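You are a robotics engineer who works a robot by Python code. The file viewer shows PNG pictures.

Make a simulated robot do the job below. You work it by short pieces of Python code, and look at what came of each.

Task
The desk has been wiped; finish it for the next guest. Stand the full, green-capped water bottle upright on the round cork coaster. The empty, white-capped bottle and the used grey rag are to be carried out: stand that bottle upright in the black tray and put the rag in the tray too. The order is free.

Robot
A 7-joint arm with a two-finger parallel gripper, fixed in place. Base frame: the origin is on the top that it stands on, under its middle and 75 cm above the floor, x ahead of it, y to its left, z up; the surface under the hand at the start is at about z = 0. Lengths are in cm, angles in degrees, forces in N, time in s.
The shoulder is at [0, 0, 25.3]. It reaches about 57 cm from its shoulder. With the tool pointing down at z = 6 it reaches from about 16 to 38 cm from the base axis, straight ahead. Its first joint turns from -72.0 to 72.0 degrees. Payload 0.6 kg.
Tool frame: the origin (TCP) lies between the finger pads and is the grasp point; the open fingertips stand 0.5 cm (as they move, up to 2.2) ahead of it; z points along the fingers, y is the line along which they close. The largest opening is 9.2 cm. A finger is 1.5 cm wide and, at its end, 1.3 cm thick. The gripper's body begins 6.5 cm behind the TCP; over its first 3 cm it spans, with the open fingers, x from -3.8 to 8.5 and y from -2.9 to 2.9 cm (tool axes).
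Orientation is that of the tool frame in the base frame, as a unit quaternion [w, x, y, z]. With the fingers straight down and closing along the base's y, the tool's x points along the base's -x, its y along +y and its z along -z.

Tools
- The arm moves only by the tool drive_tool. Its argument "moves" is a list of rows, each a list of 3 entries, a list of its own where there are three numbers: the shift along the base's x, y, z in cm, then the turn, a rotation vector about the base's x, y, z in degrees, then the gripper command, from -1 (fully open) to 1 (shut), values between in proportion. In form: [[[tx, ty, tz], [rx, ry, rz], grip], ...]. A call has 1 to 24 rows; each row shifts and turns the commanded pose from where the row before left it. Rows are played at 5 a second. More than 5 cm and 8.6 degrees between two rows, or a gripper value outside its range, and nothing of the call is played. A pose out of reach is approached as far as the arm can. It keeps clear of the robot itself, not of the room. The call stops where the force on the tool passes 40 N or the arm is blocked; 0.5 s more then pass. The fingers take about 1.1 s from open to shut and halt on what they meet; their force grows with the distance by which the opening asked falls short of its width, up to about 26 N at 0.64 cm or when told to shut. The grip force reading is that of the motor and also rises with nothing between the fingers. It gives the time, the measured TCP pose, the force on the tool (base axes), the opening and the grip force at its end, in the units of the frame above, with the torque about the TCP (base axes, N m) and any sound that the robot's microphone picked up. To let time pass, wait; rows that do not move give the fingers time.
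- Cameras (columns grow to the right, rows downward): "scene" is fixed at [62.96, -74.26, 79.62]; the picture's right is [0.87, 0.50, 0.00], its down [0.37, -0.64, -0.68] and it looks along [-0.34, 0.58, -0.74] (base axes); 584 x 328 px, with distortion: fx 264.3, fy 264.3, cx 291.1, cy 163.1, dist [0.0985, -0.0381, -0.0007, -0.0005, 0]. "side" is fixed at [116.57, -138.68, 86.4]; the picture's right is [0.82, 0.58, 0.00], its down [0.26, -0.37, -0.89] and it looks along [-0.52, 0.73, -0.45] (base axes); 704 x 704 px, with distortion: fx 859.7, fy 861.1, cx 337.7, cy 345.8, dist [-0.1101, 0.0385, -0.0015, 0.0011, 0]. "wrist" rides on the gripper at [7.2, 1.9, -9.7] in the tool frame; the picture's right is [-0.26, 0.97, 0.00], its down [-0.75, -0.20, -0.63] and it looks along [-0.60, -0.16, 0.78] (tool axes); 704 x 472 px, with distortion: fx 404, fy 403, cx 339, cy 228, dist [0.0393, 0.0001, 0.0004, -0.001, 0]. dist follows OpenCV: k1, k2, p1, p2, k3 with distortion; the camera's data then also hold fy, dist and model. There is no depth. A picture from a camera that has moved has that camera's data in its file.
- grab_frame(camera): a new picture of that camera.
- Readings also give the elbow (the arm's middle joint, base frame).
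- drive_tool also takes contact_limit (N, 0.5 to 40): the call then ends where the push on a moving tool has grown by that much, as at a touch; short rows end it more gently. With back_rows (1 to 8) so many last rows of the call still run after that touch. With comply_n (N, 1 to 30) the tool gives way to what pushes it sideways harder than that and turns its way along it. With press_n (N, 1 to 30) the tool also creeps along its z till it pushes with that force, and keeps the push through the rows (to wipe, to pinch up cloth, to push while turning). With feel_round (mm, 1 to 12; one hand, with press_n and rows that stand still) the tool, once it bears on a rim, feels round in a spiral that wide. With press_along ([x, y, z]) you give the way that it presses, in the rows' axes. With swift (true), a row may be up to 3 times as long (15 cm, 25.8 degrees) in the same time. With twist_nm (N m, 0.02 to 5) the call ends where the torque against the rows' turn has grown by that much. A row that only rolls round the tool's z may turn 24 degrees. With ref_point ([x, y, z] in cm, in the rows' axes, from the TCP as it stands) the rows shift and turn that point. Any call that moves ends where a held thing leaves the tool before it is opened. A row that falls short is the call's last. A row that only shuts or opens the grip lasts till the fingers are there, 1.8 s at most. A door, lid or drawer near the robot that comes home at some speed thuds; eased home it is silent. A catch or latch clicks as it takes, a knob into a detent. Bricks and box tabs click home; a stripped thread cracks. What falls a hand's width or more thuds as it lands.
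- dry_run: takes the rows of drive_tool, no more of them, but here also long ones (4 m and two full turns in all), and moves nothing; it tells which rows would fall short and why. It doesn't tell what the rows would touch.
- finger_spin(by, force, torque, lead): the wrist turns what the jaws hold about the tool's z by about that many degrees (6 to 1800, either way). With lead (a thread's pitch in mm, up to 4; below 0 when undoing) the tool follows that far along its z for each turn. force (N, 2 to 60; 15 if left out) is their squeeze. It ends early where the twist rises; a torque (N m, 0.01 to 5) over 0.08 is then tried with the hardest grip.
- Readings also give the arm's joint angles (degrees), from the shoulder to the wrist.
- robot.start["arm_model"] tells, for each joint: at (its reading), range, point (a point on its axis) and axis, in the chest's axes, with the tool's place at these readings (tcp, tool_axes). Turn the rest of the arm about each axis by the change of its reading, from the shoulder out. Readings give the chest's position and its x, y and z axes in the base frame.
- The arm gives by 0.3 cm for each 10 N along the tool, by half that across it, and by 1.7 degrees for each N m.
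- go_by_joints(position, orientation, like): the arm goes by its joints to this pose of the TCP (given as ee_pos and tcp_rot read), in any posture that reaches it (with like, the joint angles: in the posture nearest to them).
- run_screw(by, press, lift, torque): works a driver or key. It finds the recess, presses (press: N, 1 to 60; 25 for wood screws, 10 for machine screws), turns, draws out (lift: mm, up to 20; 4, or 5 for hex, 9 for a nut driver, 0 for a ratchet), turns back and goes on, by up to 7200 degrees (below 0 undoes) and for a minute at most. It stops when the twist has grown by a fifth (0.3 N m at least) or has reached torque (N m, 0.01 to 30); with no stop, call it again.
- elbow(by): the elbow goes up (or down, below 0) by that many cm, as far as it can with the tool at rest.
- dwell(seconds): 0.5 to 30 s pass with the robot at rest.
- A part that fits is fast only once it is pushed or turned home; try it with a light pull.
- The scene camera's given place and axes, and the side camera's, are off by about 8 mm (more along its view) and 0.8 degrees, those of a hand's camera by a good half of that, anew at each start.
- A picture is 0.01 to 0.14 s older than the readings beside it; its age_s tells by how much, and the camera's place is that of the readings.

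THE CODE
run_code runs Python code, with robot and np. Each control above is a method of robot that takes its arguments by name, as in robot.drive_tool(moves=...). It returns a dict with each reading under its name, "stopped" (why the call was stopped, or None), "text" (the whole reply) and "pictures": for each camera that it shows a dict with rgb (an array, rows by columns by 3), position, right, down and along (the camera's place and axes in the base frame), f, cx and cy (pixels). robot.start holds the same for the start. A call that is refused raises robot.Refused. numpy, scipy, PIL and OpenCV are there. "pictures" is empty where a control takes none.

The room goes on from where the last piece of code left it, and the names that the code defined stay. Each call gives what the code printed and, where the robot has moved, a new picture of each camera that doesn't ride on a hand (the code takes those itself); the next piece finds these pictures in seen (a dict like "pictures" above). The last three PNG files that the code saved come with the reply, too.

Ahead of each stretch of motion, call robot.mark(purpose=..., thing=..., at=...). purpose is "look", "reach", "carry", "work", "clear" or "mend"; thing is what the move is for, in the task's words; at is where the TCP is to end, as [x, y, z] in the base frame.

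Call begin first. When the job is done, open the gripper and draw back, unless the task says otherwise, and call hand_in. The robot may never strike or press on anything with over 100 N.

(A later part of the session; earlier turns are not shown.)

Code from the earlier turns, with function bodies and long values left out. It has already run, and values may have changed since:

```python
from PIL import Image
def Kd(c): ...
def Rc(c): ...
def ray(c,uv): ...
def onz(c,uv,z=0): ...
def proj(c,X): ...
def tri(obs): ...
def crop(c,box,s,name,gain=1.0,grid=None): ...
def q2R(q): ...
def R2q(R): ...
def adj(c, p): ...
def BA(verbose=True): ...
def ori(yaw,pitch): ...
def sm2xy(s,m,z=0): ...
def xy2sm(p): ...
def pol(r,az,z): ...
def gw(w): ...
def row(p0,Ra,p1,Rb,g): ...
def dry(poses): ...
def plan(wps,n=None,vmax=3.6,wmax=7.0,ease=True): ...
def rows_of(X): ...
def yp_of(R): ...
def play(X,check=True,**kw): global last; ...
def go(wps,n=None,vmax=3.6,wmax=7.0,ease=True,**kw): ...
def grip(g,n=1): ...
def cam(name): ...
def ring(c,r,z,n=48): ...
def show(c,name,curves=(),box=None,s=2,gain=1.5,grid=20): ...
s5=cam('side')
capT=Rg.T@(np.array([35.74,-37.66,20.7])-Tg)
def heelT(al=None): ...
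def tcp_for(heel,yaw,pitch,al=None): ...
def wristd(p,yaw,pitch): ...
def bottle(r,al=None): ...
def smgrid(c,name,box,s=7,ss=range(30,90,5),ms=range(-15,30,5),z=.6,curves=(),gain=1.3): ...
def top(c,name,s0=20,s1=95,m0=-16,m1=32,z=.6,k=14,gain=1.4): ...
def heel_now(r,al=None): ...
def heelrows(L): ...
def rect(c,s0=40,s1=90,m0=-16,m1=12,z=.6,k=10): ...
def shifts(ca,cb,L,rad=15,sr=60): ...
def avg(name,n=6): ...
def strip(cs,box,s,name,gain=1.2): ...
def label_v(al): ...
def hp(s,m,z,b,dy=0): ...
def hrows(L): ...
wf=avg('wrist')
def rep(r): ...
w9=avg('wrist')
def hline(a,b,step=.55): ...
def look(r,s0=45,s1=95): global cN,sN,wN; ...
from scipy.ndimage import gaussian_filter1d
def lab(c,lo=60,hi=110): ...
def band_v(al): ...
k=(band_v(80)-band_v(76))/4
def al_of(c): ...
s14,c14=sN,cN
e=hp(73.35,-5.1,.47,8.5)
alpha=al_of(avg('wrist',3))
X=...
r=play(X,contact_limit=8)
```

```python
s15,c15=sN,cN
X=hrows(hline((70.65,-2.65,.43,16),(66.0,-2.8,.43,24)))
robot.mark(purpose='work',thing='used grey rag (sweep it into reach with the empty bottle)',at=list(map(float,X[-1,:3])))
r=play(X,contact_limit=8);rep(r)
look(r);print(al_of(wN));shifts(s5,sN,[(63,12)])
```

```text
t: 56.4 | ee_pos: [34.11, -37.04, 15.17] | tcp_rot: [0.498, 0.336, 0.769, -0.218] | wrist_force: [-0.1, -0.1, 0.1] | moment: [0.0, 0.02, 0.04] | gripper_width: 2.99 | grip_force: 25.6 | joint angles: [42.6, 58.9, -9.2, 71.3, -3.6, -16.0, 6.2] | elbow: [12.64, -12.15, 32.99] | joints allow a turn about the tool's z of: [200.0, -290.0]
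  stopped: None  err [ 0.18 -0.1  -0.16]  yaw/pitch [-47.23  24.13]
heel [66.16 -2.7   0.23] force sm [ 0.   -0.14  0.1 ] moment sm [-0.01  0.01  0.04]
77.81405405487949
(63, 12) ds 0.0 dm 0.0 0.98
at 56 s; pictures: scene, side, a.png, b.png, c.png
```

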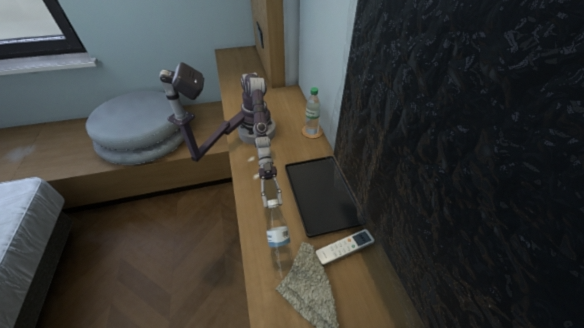

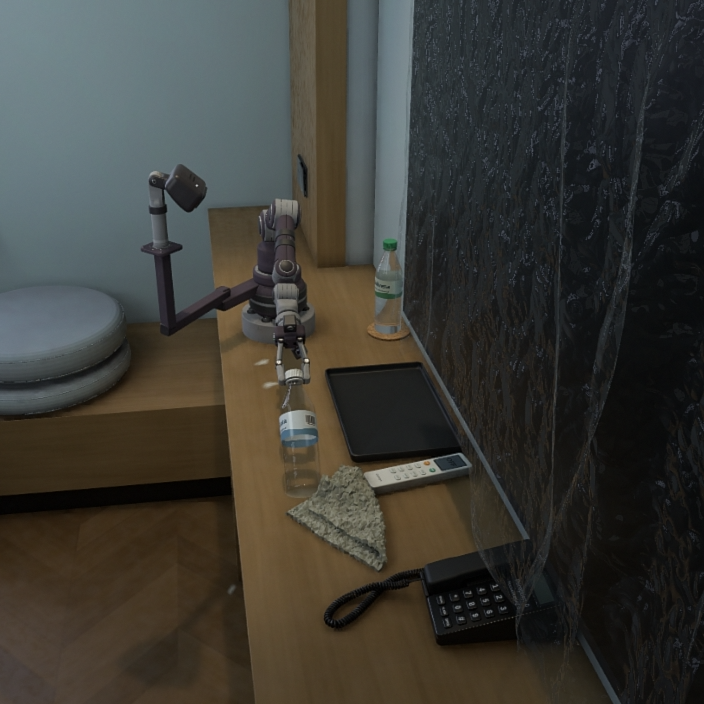

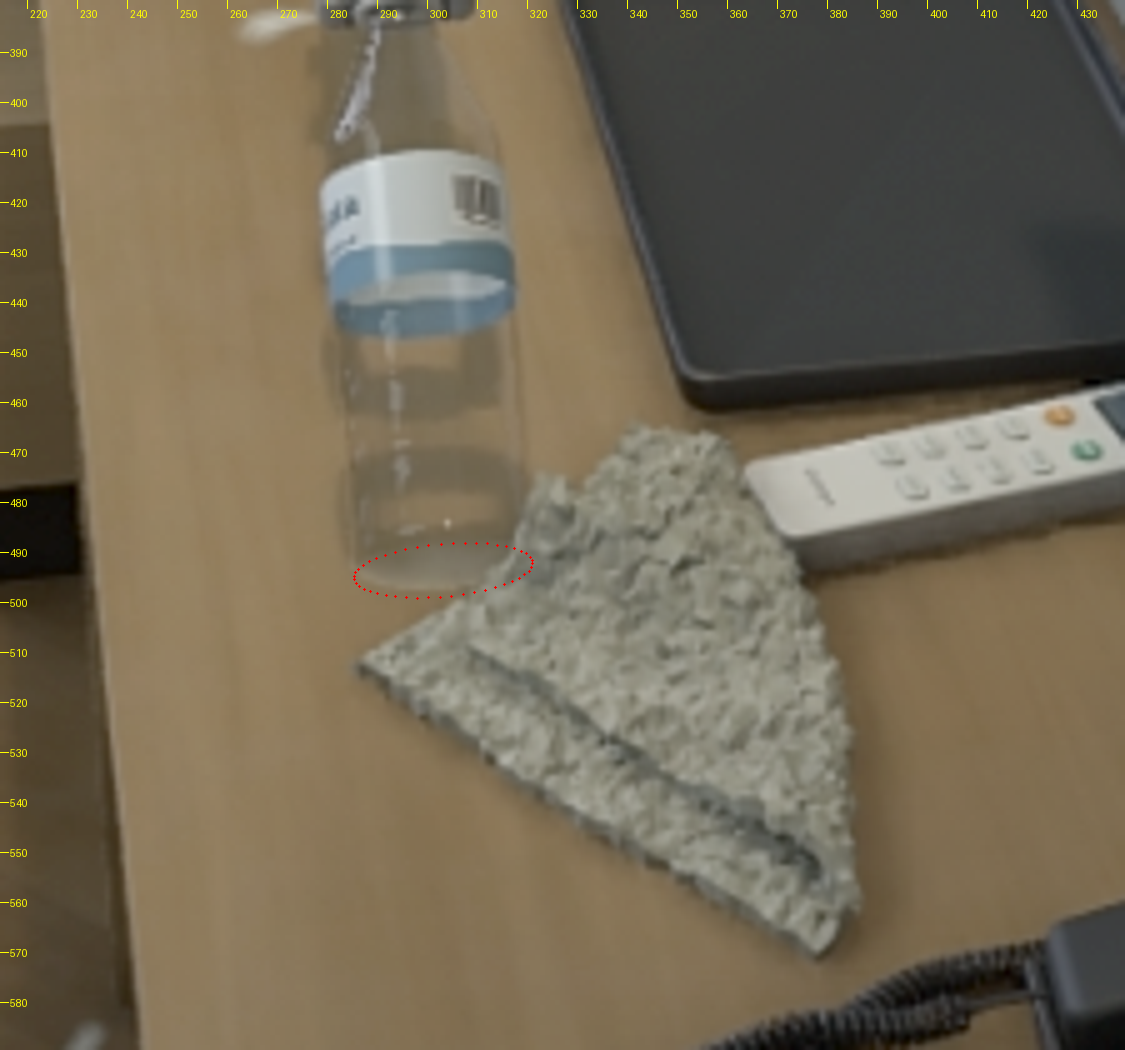

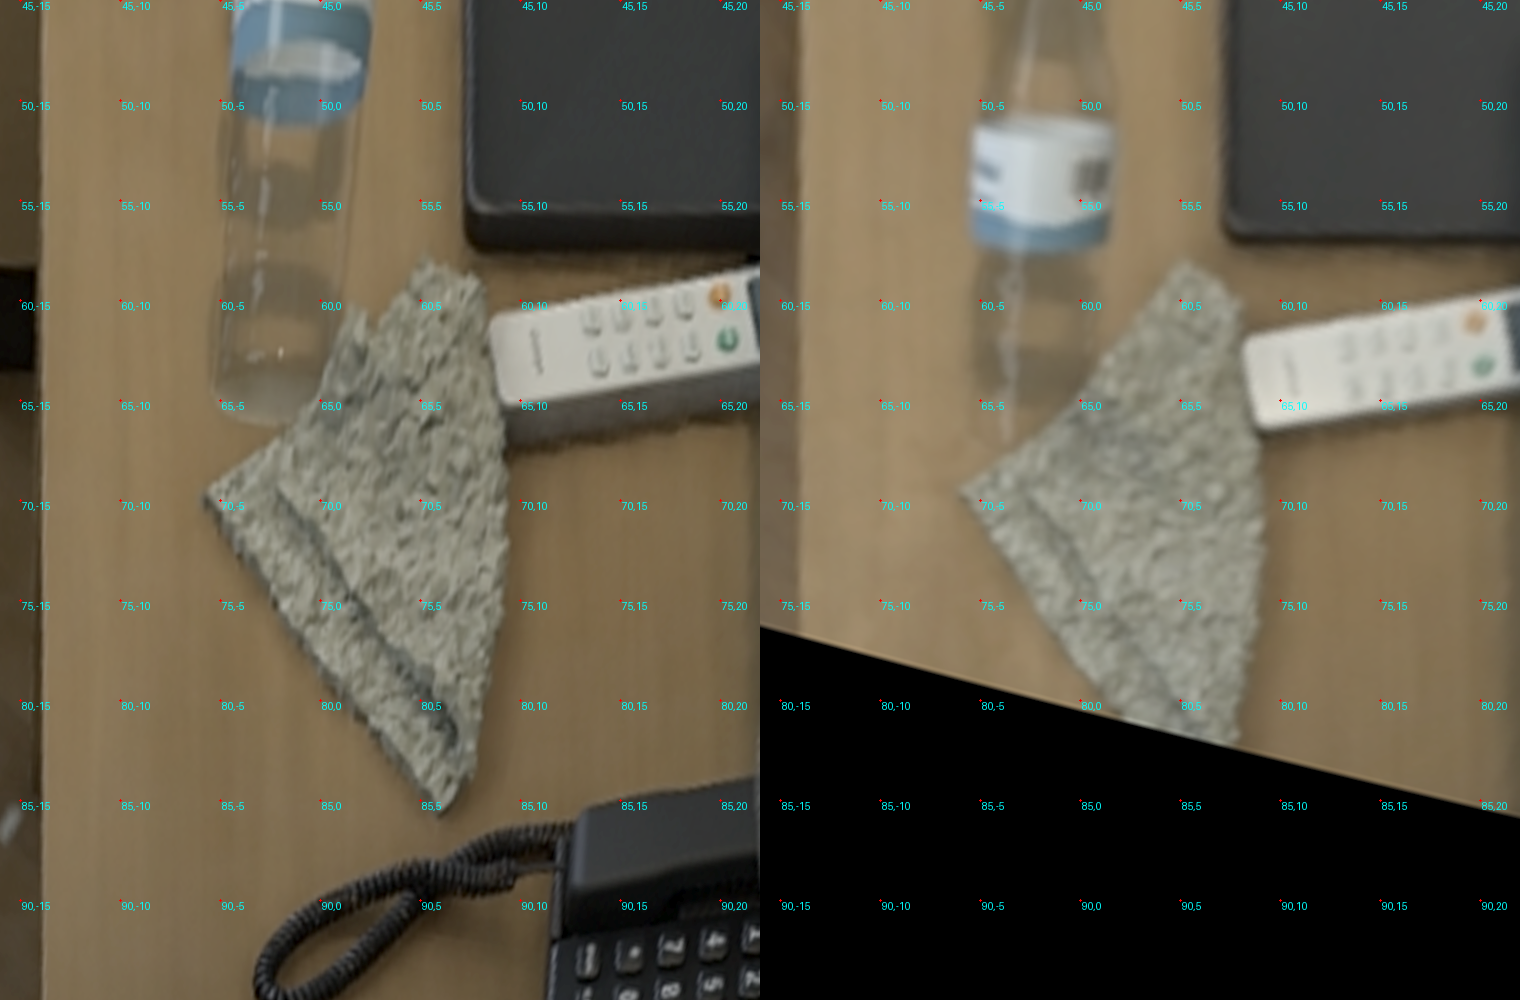

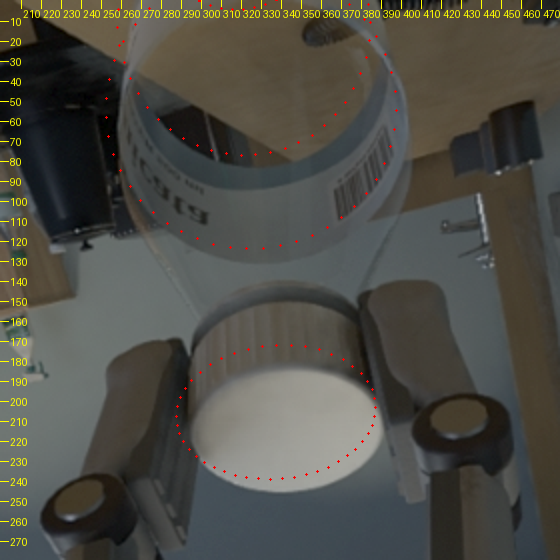

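```python
s16,c16=sN,cN
e=hp(72.45,11.9,.15,13);print(wristd(*e[:3]))
robot.mark(purpose='reach',thing='used grey rag (its folded edge, with the base of the empty bottle)',at=list(map(float,e[0])))
r=go([hp(66.2,-3.0,3.0,23),hp(69.5,3.5,5.2,17.5),hp(72.3,11.2,3.5,13.2),hp(72.45,11.9,1.0,13)],n=13)
assert not r['stopped']
X=hrows([(72.45,11.9,.5,13),(72.45,11.85,.15,13),(72.55,11.4,.1,13),(72.55,10.9,.1,13.3),(72.4,10.4,.1,14.2)]+hline((72.4,10.4,.1,14.2),(71.0,6.6,.1,20)))
print([round(wristd(x[:3],x[3],x[4]),2) for x in X])
robot.mark(purpose='work',thing='used grey rag (sweep it into reach with the empty bottle)',at=list(map(float,X[-1,:3])))
r=play(X,contact_limit=8);rep(r)
look(r);print(al_of(wN));shifts(s5,sN,[(63,14)])
```

```text
38.23392447597843
t: 59.5 | ee_pos: [44.63, -32.0, 12.64] | tcp_rot: [0.594, 0.238, 0.745, -0.19] | wrist_force: [0.8, -0.9, 0.3] | moment: [-0.01, 0.01, -0.01] | gripper_width: 2.99 | grip_force: 26.1 | joint angles: [34.5, 89.7, -5.4, 26.9, -0.3, -13.6, 5.3] | elbow: [15.56, -10.8, 23.09] | joints allow a turn about the tool's z of: [320.0, -320.0]
  stopped: None  err [-0.03  0.06  0.05]  yaw/pitch [-35.45  12.86]
[np.float64(38.15), np.float64(38.23), np.float64(38.27), np.float64(38.22), np.float64(38.12), np.float64(37.99), np.float64(37.88), np.float64(37.78), np.float64(37.69), np.float64(37.62), np.float64(37.56), np.float64(37.51), np.float64(37.48)]
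t: 62.7 | ee_pos: [41.92, -34.83, 13.85] | tcp_rot: [0.538, 0.276, 0.772, -0.196] | wrist_force: [-0.2, 0.2, 0.2] | moment: [0.0, -0.04, 0.03] | gripper_width: 2.99 | grip_force: 25.8 | joint angles: [37.9, 80.3, -6.2, 35.0, -1.4, -5.2, 5.5] | elbow: [15.05, -11.76, 26.22] | joints allow a turn about the tool's z of: [310.0, -310.0]
  stopped: None  err [ 0.05 -0.08 -0.01]  yaw/pitch [-39.57  20.14]
heel [71.07  6.53  0.05] force sm [-0.28  0.    0.2 ] moment sm [ 0.03 -0.03  0.03]
77.84831754983942
(63, 14) ds 0.0 dm 0.0 0.99
at 63 s; pictures: scene, side, a.png, b.png, c.png
```

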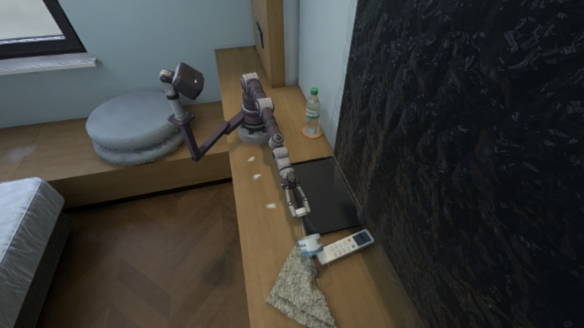

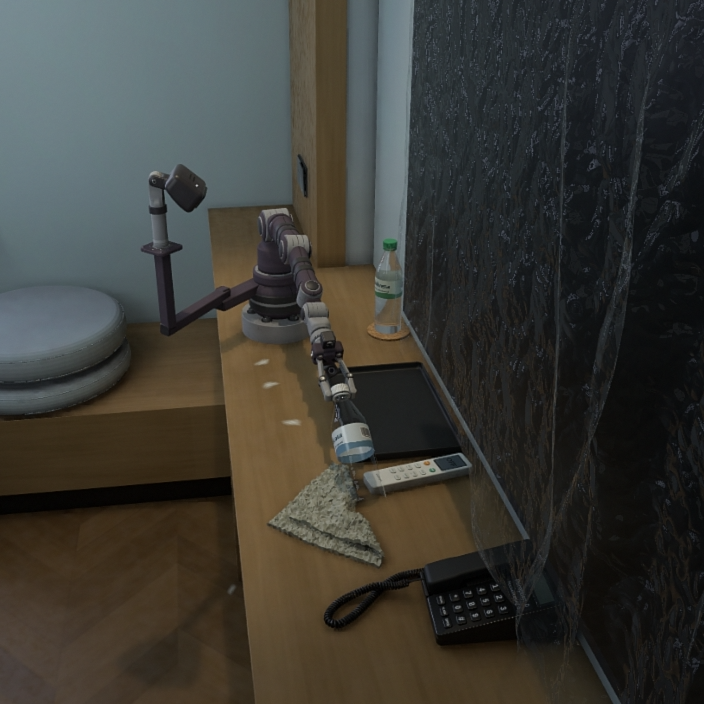

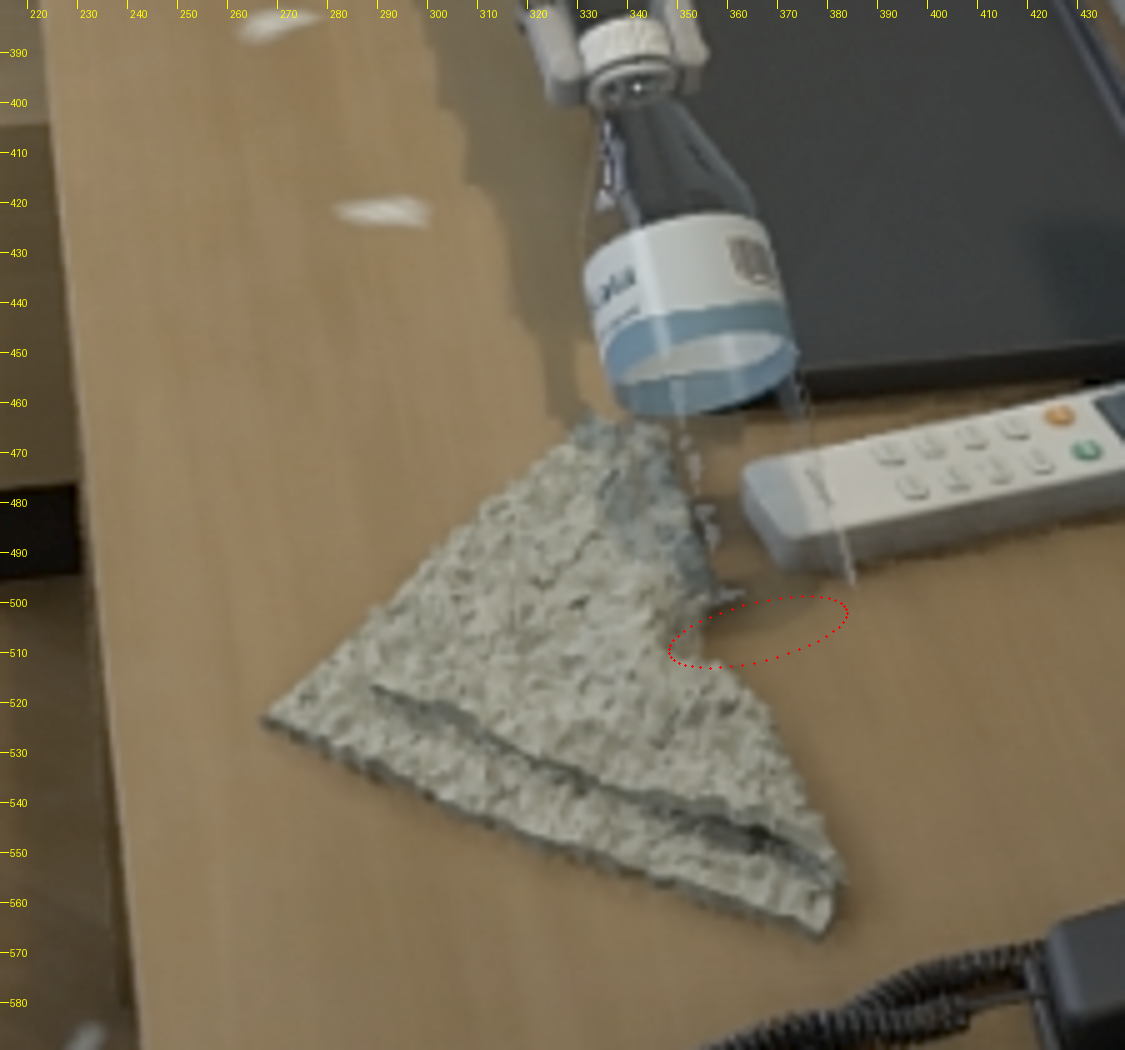

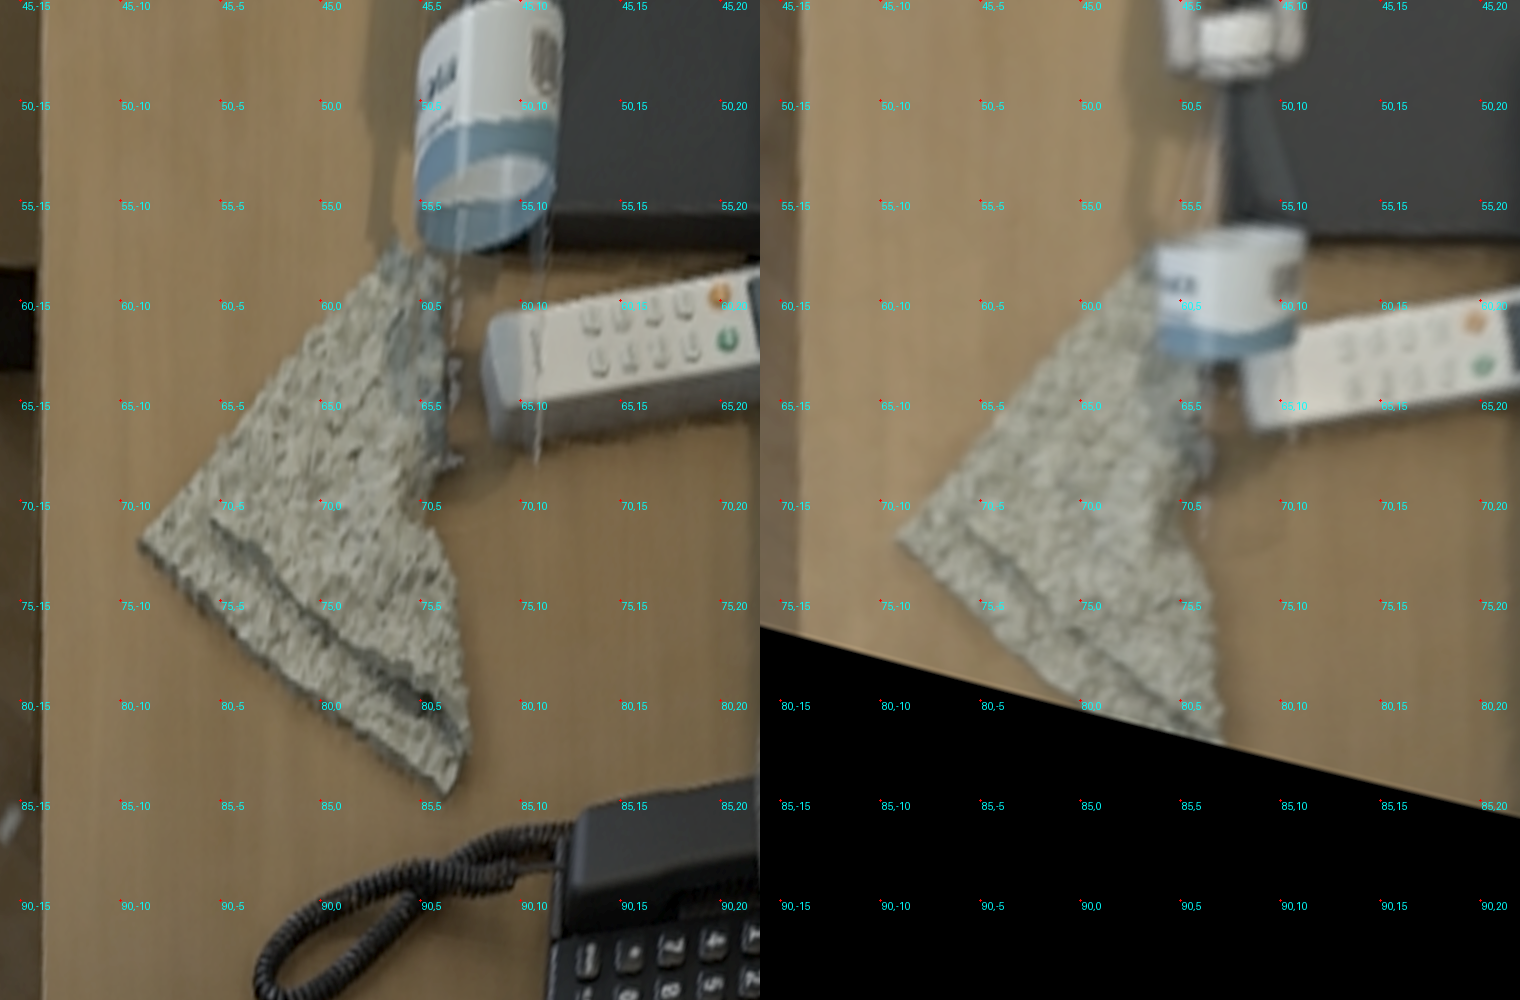

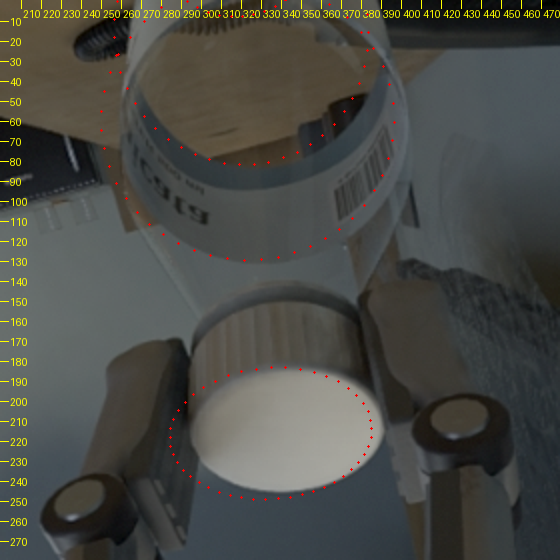

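```python
s17,c17=sN,cN
X=hrows([(70.7,6.1,.1,20.7),(70.33,5.65,.1,21.5)]+hline((70.33,5.65,.1,21.5),(67.0,2.9,.1,27)))
print([round(wristd(x[:3],x[3],x[4]),2) for x in X])
robot.mark(purpose='work',thing='used grey rag (sweep it into reach with the empty bottle)',at=list(map(float,X[-1,:3])))
r=play(X,contact_limit=8);rep(r)
look(r);print(al_of(wN));shifts(s5,sN,[(63,14)])
```

```text
[np.float64(37.33), np.float64(37.16), np.float64(36.92), np.float64(36.7), np.float64(36.49), np.float64(36.29), np.float64(36.1), np.float64(35.92), np.float64(35.75), np.float64(35.59)]
t: 65.3 | ee_pos: [38.44, -35.19, 15.74] | tcp_rot: [0.488, 0.306, 0.795, -0.19] | wrist_force: [0.2, -0.6, -0.4] | moment: [0.0, 0.0, 0.06] | gripper_width: 2.99 | grip_force: 25.6 | joint angles: [39.7, 64.3, -7.2, 55.6, -3.3, -2.9, 5.2] | elbow: [13.73, -11.54, 31.45] | joints allow a turn about the tool's z of: [300.0, -300.0]
  stopped: None  err [ 0.14 -0.07 -0.07]  yaw/pitch [-42.23  26.84]
heel [67.19  2.98  0.07] force sm [ 0.57 -0.28 -0.4 ] moment sm [0.   0.   0.06]
77.88202115519194
(63, 14) ds 0.0 dm 0.0 0.99
at 65 s; pictures: scene, side, a.png, b.png, c.png
```

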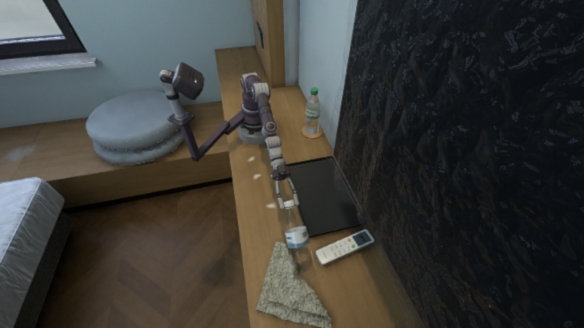

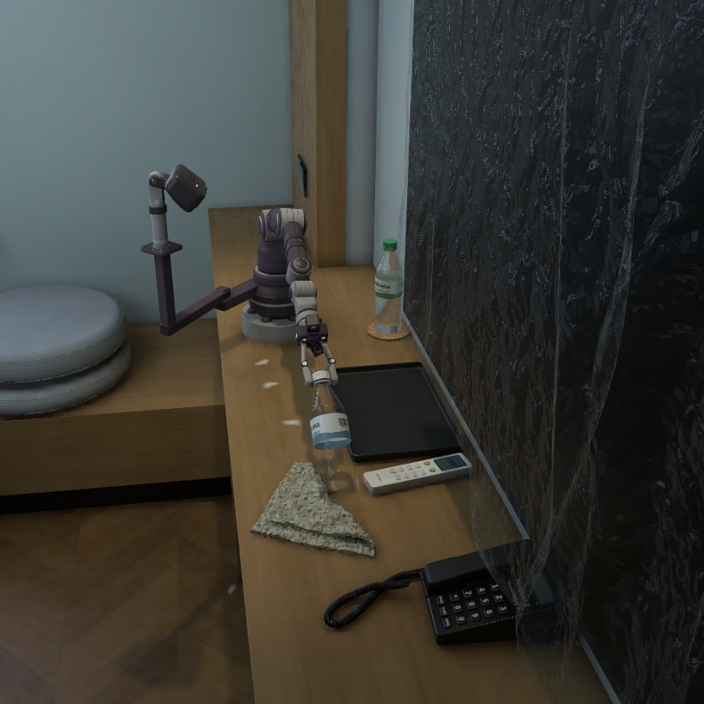

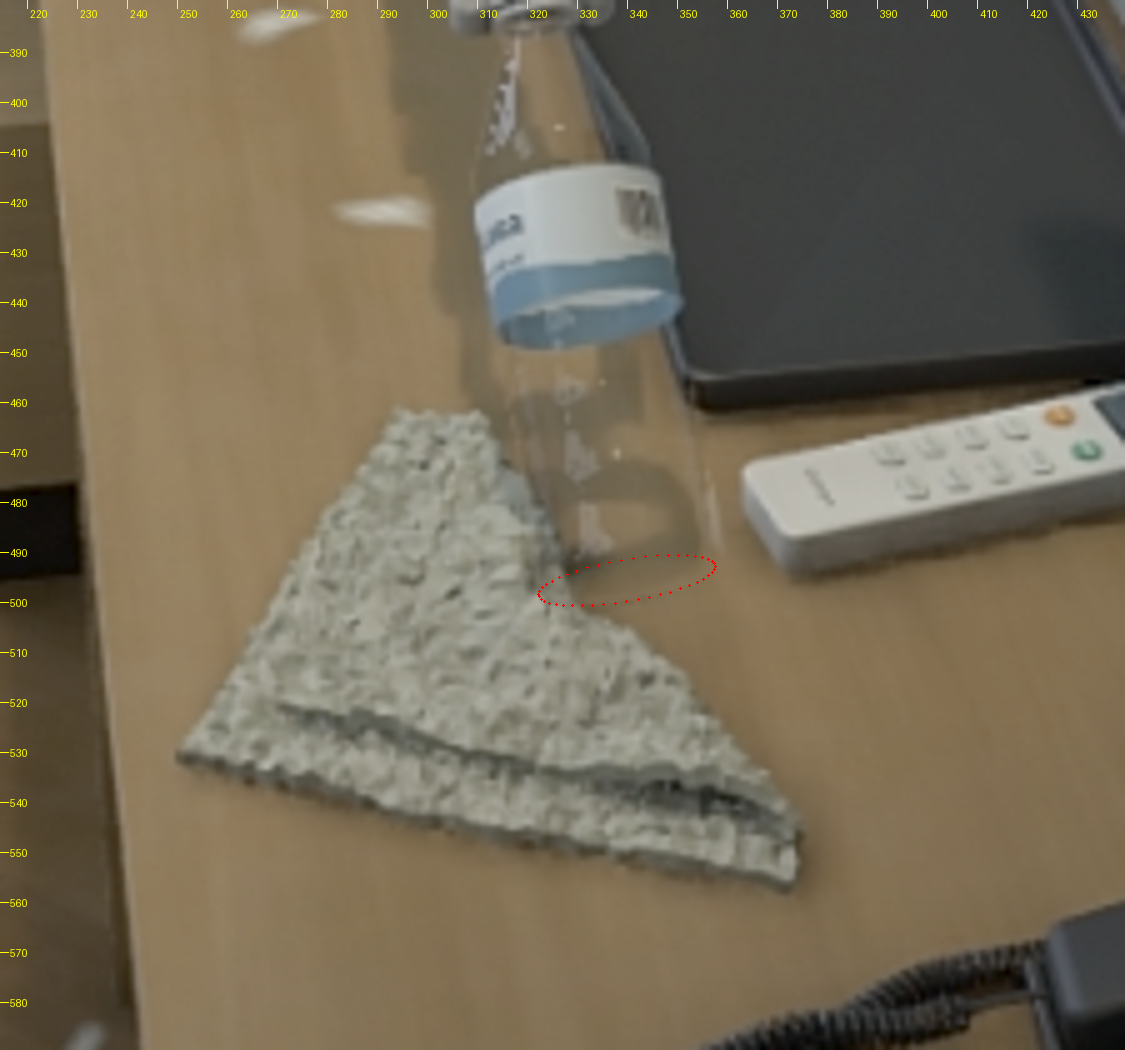

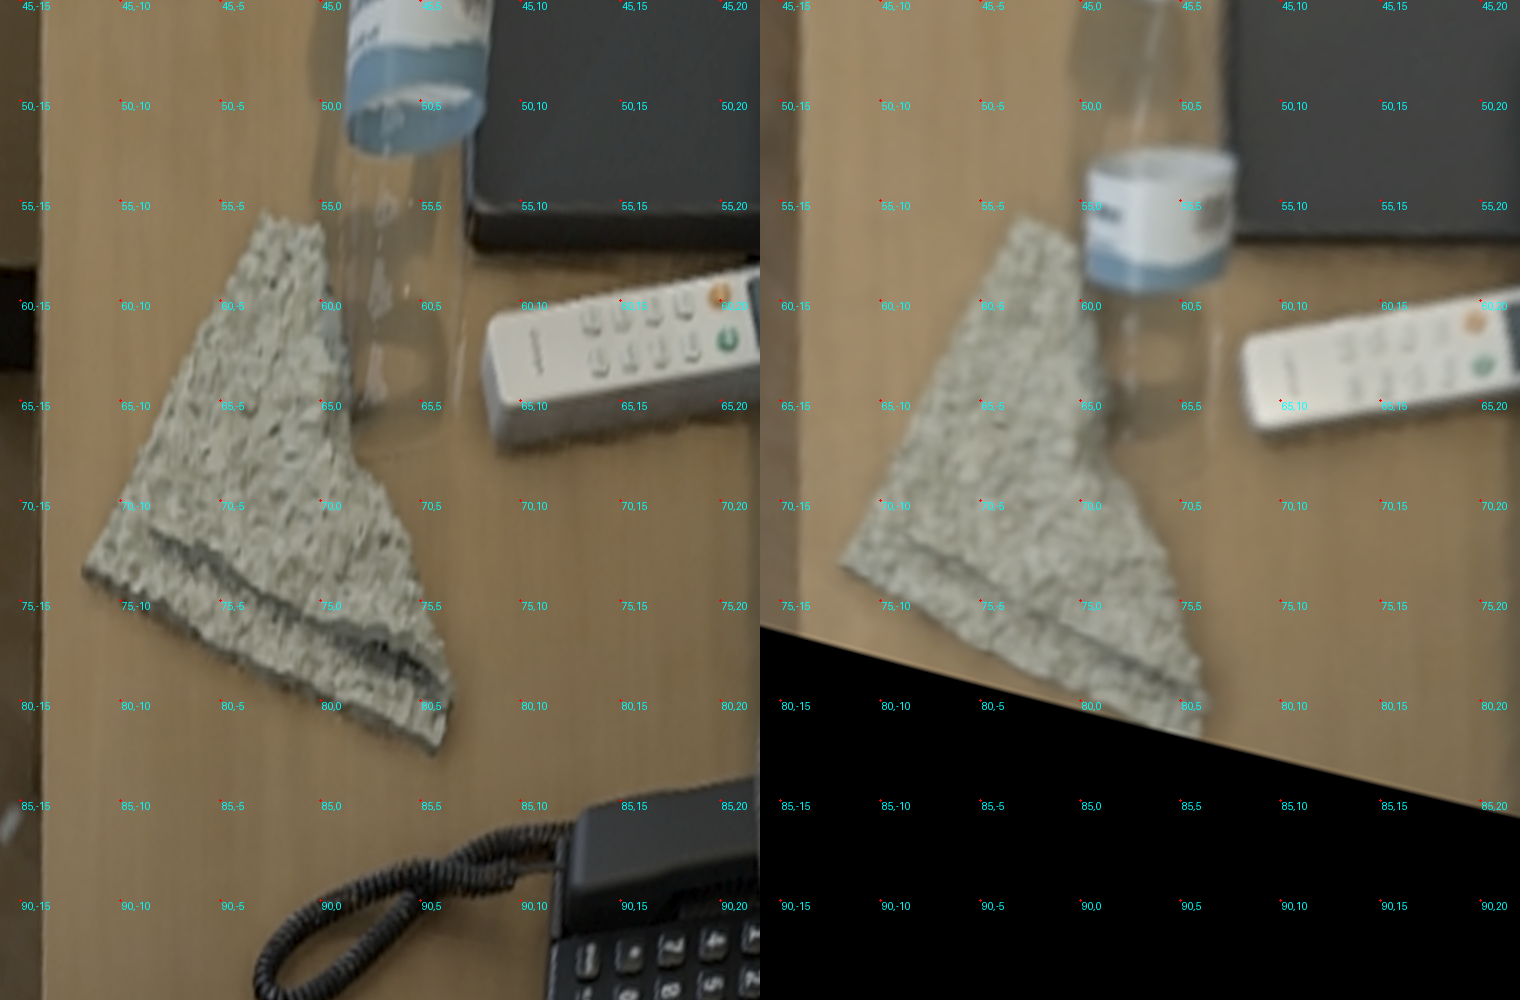

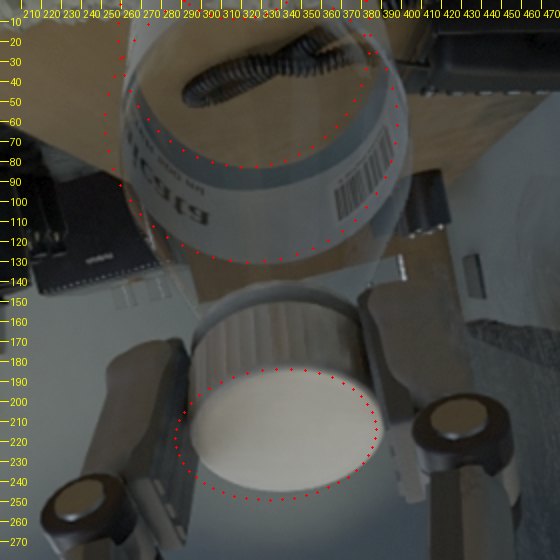

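```python
s18,c18=sN,cN
e=hp(73.2,7.2,.15,11.5);print(wristd(*e[:3]))
robot.mark(purpose='reach',thing='used grey rag (its folded edge, with the base of the empty bottle)',at=list(map(float,e[0])))
r=go([hp(67.8,4.0,1.8,25),hp(71,6.2,2.2,17),hp(73.2,7.25,.6,11.5)],n=8)
assert not r['stopped']
X=hrows([(73.2,7.1,.15,11.5),(73.25,6.6,.1,11.5),(73.2,6.1,.1,12),(73.0,5.6,.1,13)]+hline((73.0,5.6,.1,13),(69.6,1.0,.1,23)))
print([round(wristd(x[:3],x[3],x[4]),2) for x in X])
robot.mark(purpose='work',thing='used grey rag (sweep it into reach with the empty bottle)',at=list(map(float,X[-1,:3])))
r=play(X,contact_limit=8);rep(r)
look(r);print(al_of(wN));shifts(s5,sN,[(63,14)])
```

```text
38.22534199334723
t: 67.4 | ee_pos: [42.35, -34.81, 11.73] | tcp_rot: [0.594, 0.26, 0.73, -0.214] | wrist_force: [0.4, 0.0, -0.6] | moment: [0.01, 0.02, -0.02] | gripper_width: 2.99 | grip_force: 25.9 | joint angles: [38.2, 93.3, -5.6, 23.4, 0.4, -14.9, 5.7] | elbow: [14.68, -11.8, 21.85] | joints allow a turn about the tool's z of: [320.0, -320.0]
  stopped: None  err [-0.04 -0.06  0.02]  yaw/pitch [-39.37  11.66]
[np.float64(38.22), np.float64(38.23), np.float64(38.18), np.float64(38.05), np.float64(37.82), np.float64(37.62), np.float64(37.44), np.float64(37.27), np.float64(37.13), np.float64(37.01), np.float64(36.9), np.float64(36.82), np.float64(36.75), np.float64(36.7), np.float64(36.68)]
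t: 70.9 | ee_pos: [38.46, -37.25, 14.62] | tcp_rot: [0.512, 0.311, 0.774, -0.206] | wrist_force: [0.7, -0.3, 0.7] | moment: [0.02, -0.01, 0.0] | gripper_width: 2.99 | grip_force: 25.3 | joint angles: [42.1, 72.5, -7.0, 46.2, -3.0, -5.8, 5.7] | elbow: [13.86, -12.84, 28.7] | joints allow a turn about the tool's z of: [310.0, -310.0]
  stopped: None  err [ 0.12 -0.   -0.1 ]  yaw/pitch [-43.8   23.02]
heel [69.68  1.19 -0.01] force sm [0.71 0.28 0.7 ] moment sm [0.02 0.01 0.  ]
77.84041629501928
(63, 14) ds 0.0 dm 0.0 0.99
at 71 s; pictures: scene, side, a.png, b.png, c.png
```

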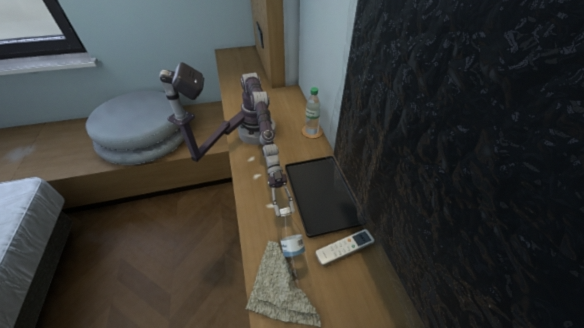

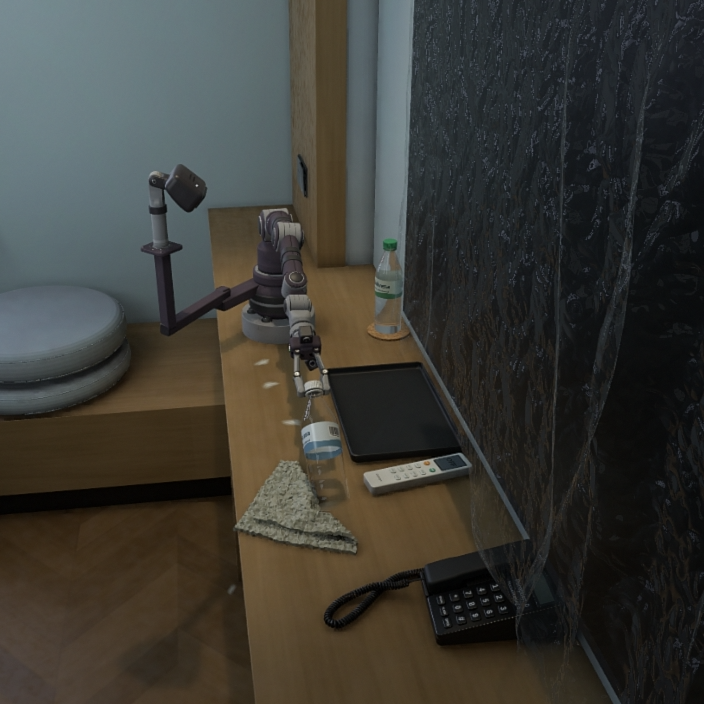

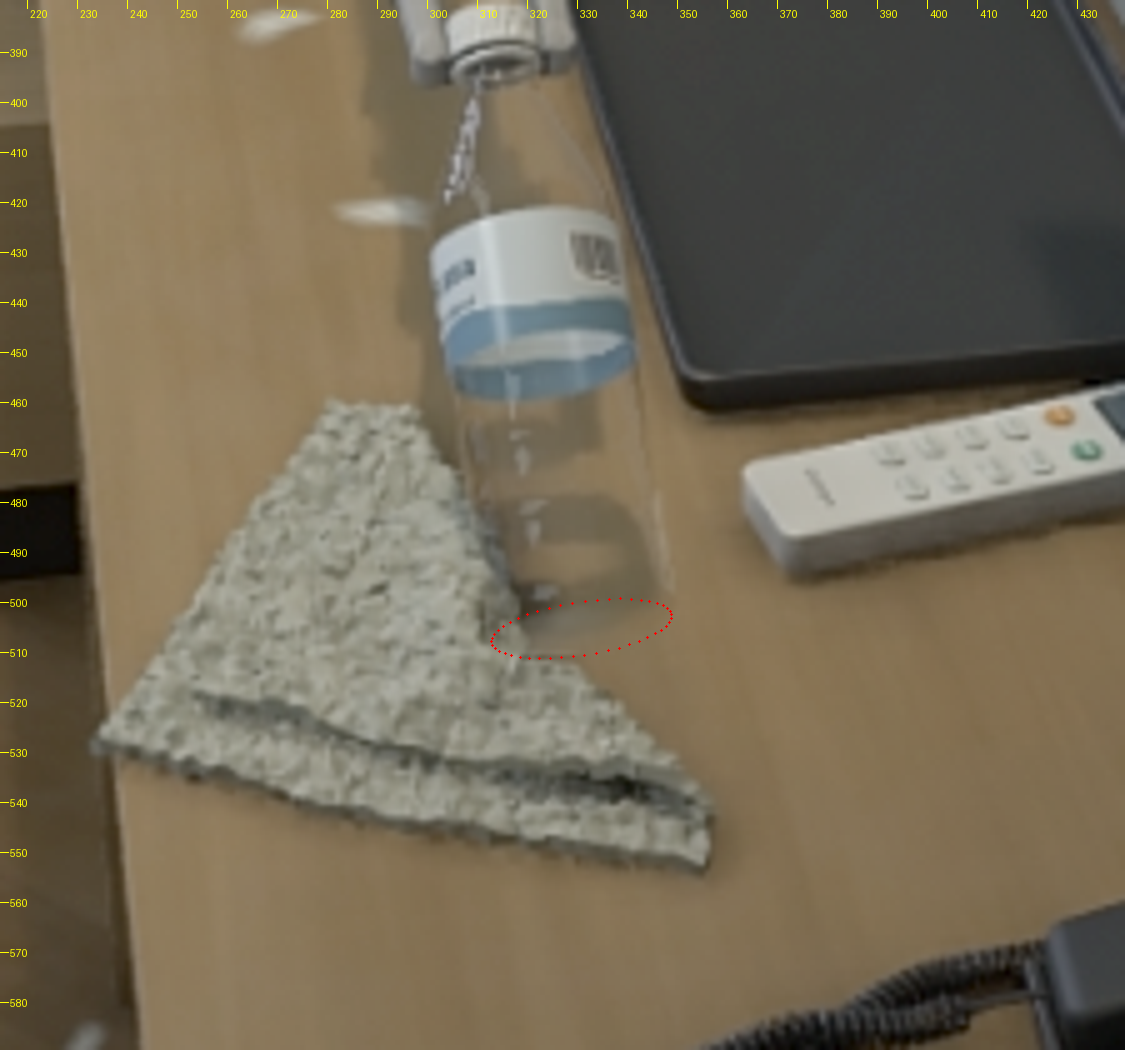

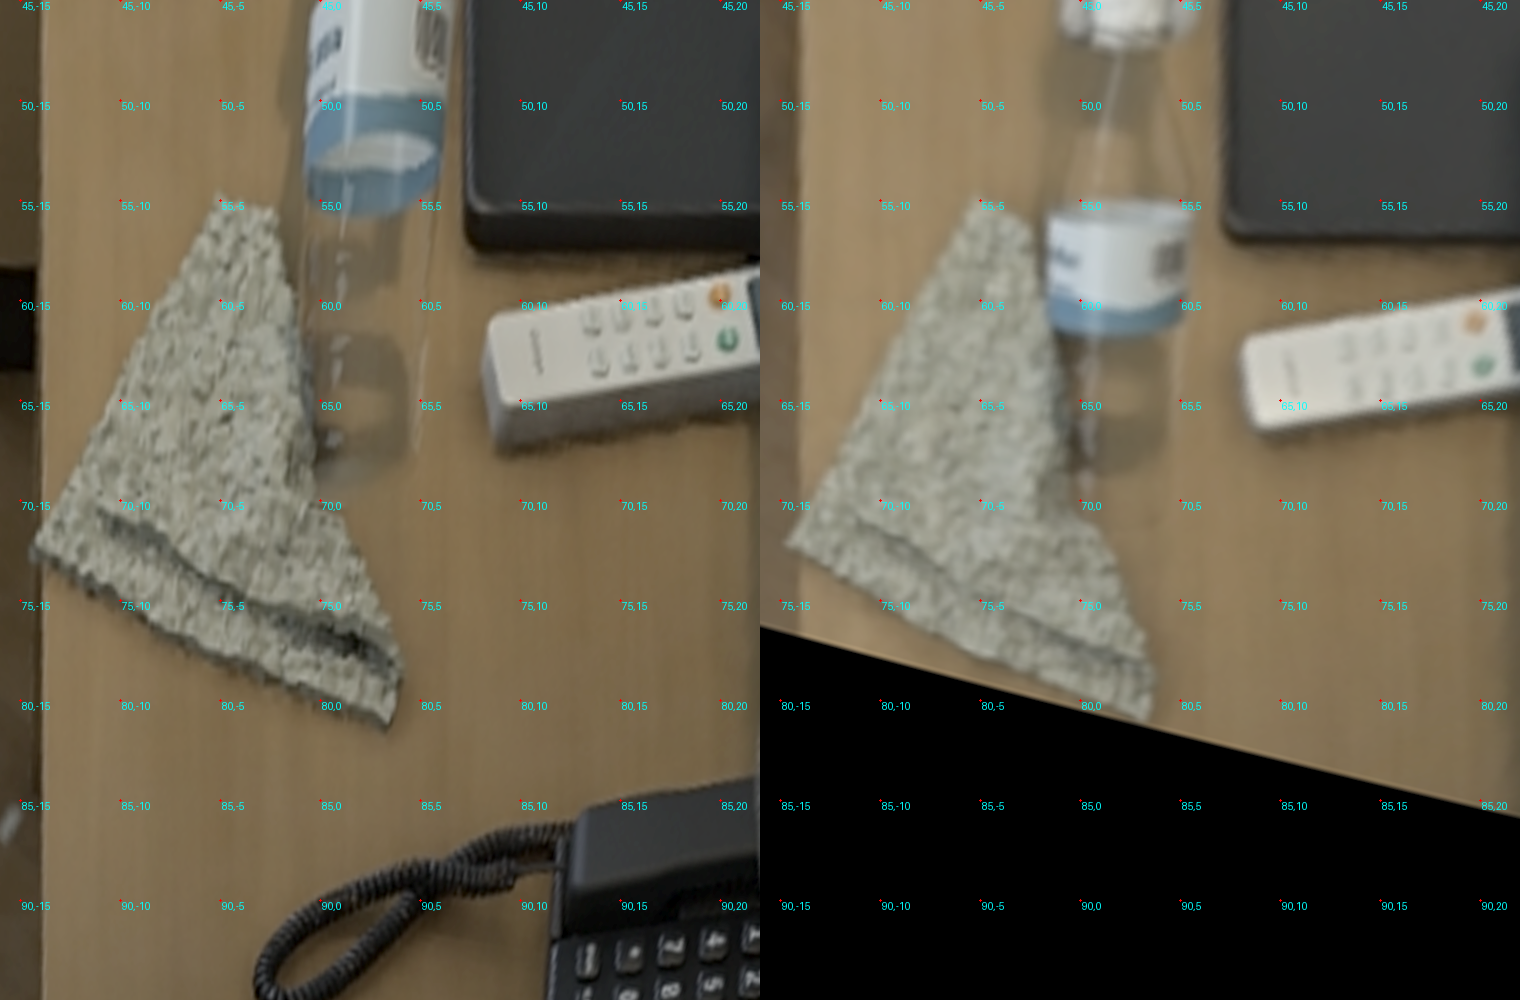

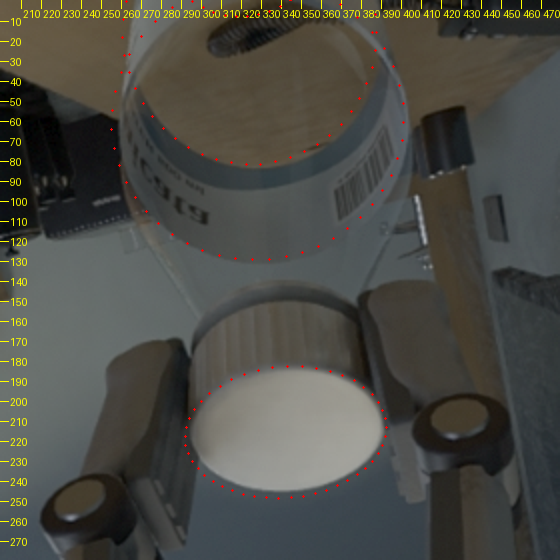

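```python
s19,c19=sN,cN
X=hrows(hline((69.6,1.0,.1,23),(66.2,-1.4,.1,29)))
robot.mark(purpose='work',thing='used grey rag (sweep it into reach with the empty bottle)',at=list(map(float,X[-1,:3])))
r=play(X,contact_limit=8);rep(r)
def look(r,s0=45,s1=90):
    global wN,sN,cN
    wN=avg('wrist',3);sN=avg('side');cN=avg('scene')
    top(sN,'t1.png',s0=s0,s1=s1,m0=-21,m1=17,k=20);top(cN,'t2.png',s0=s0,s1=s1,m0=-21,m1=17,k=20)
    a,b=Image.open('t1.png'),Image.open('t2.png');o=Image.new('RGB',(a.width*2,a.height));o.paste(a,(0,0));o.paste(b,(a.width,0))
    show(sN,'a.png',bottle(r)[3:],box=(200,370,425,580),s=5,grid=10)
    o.save('b.png')
    show(wN,'c.png',bottle(r),box=(200,0,480,280),s=2,grid=10)
look(r);print(al_of(wN))
```

```text
t: 73.1 | ee_pos: [35.64, -37.33, 16.3] | tcp_rot: [0.466, 0.337, 0.794, -0.198] | wrist_force: [-0.2, 0.2, 0.7] | moment: [0.01, 0.0, 0.03] | gripper_width: 2.99 | grip_force: 25.8 | joint angles: [43.1, 62.0, -7.8, 56.3, -3.9, 0.8, 5.7] | elbow: [12.58, -12.19, 32.38] | joints allow a turn about the tool's z of: [240.0, -300.0]
  stopped: None  err [-0.12 -0.02 -0.03]  yaw/pitch [-46.01  29.17]
heel [66.08 -1.46  0.03] force sm [-0.28  0.    0.7 ] moment sm [0.01 0.01 0.03]
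77.85183809665082
at 73 s; pictures: scene, side, a.png, b.png, c.png
```

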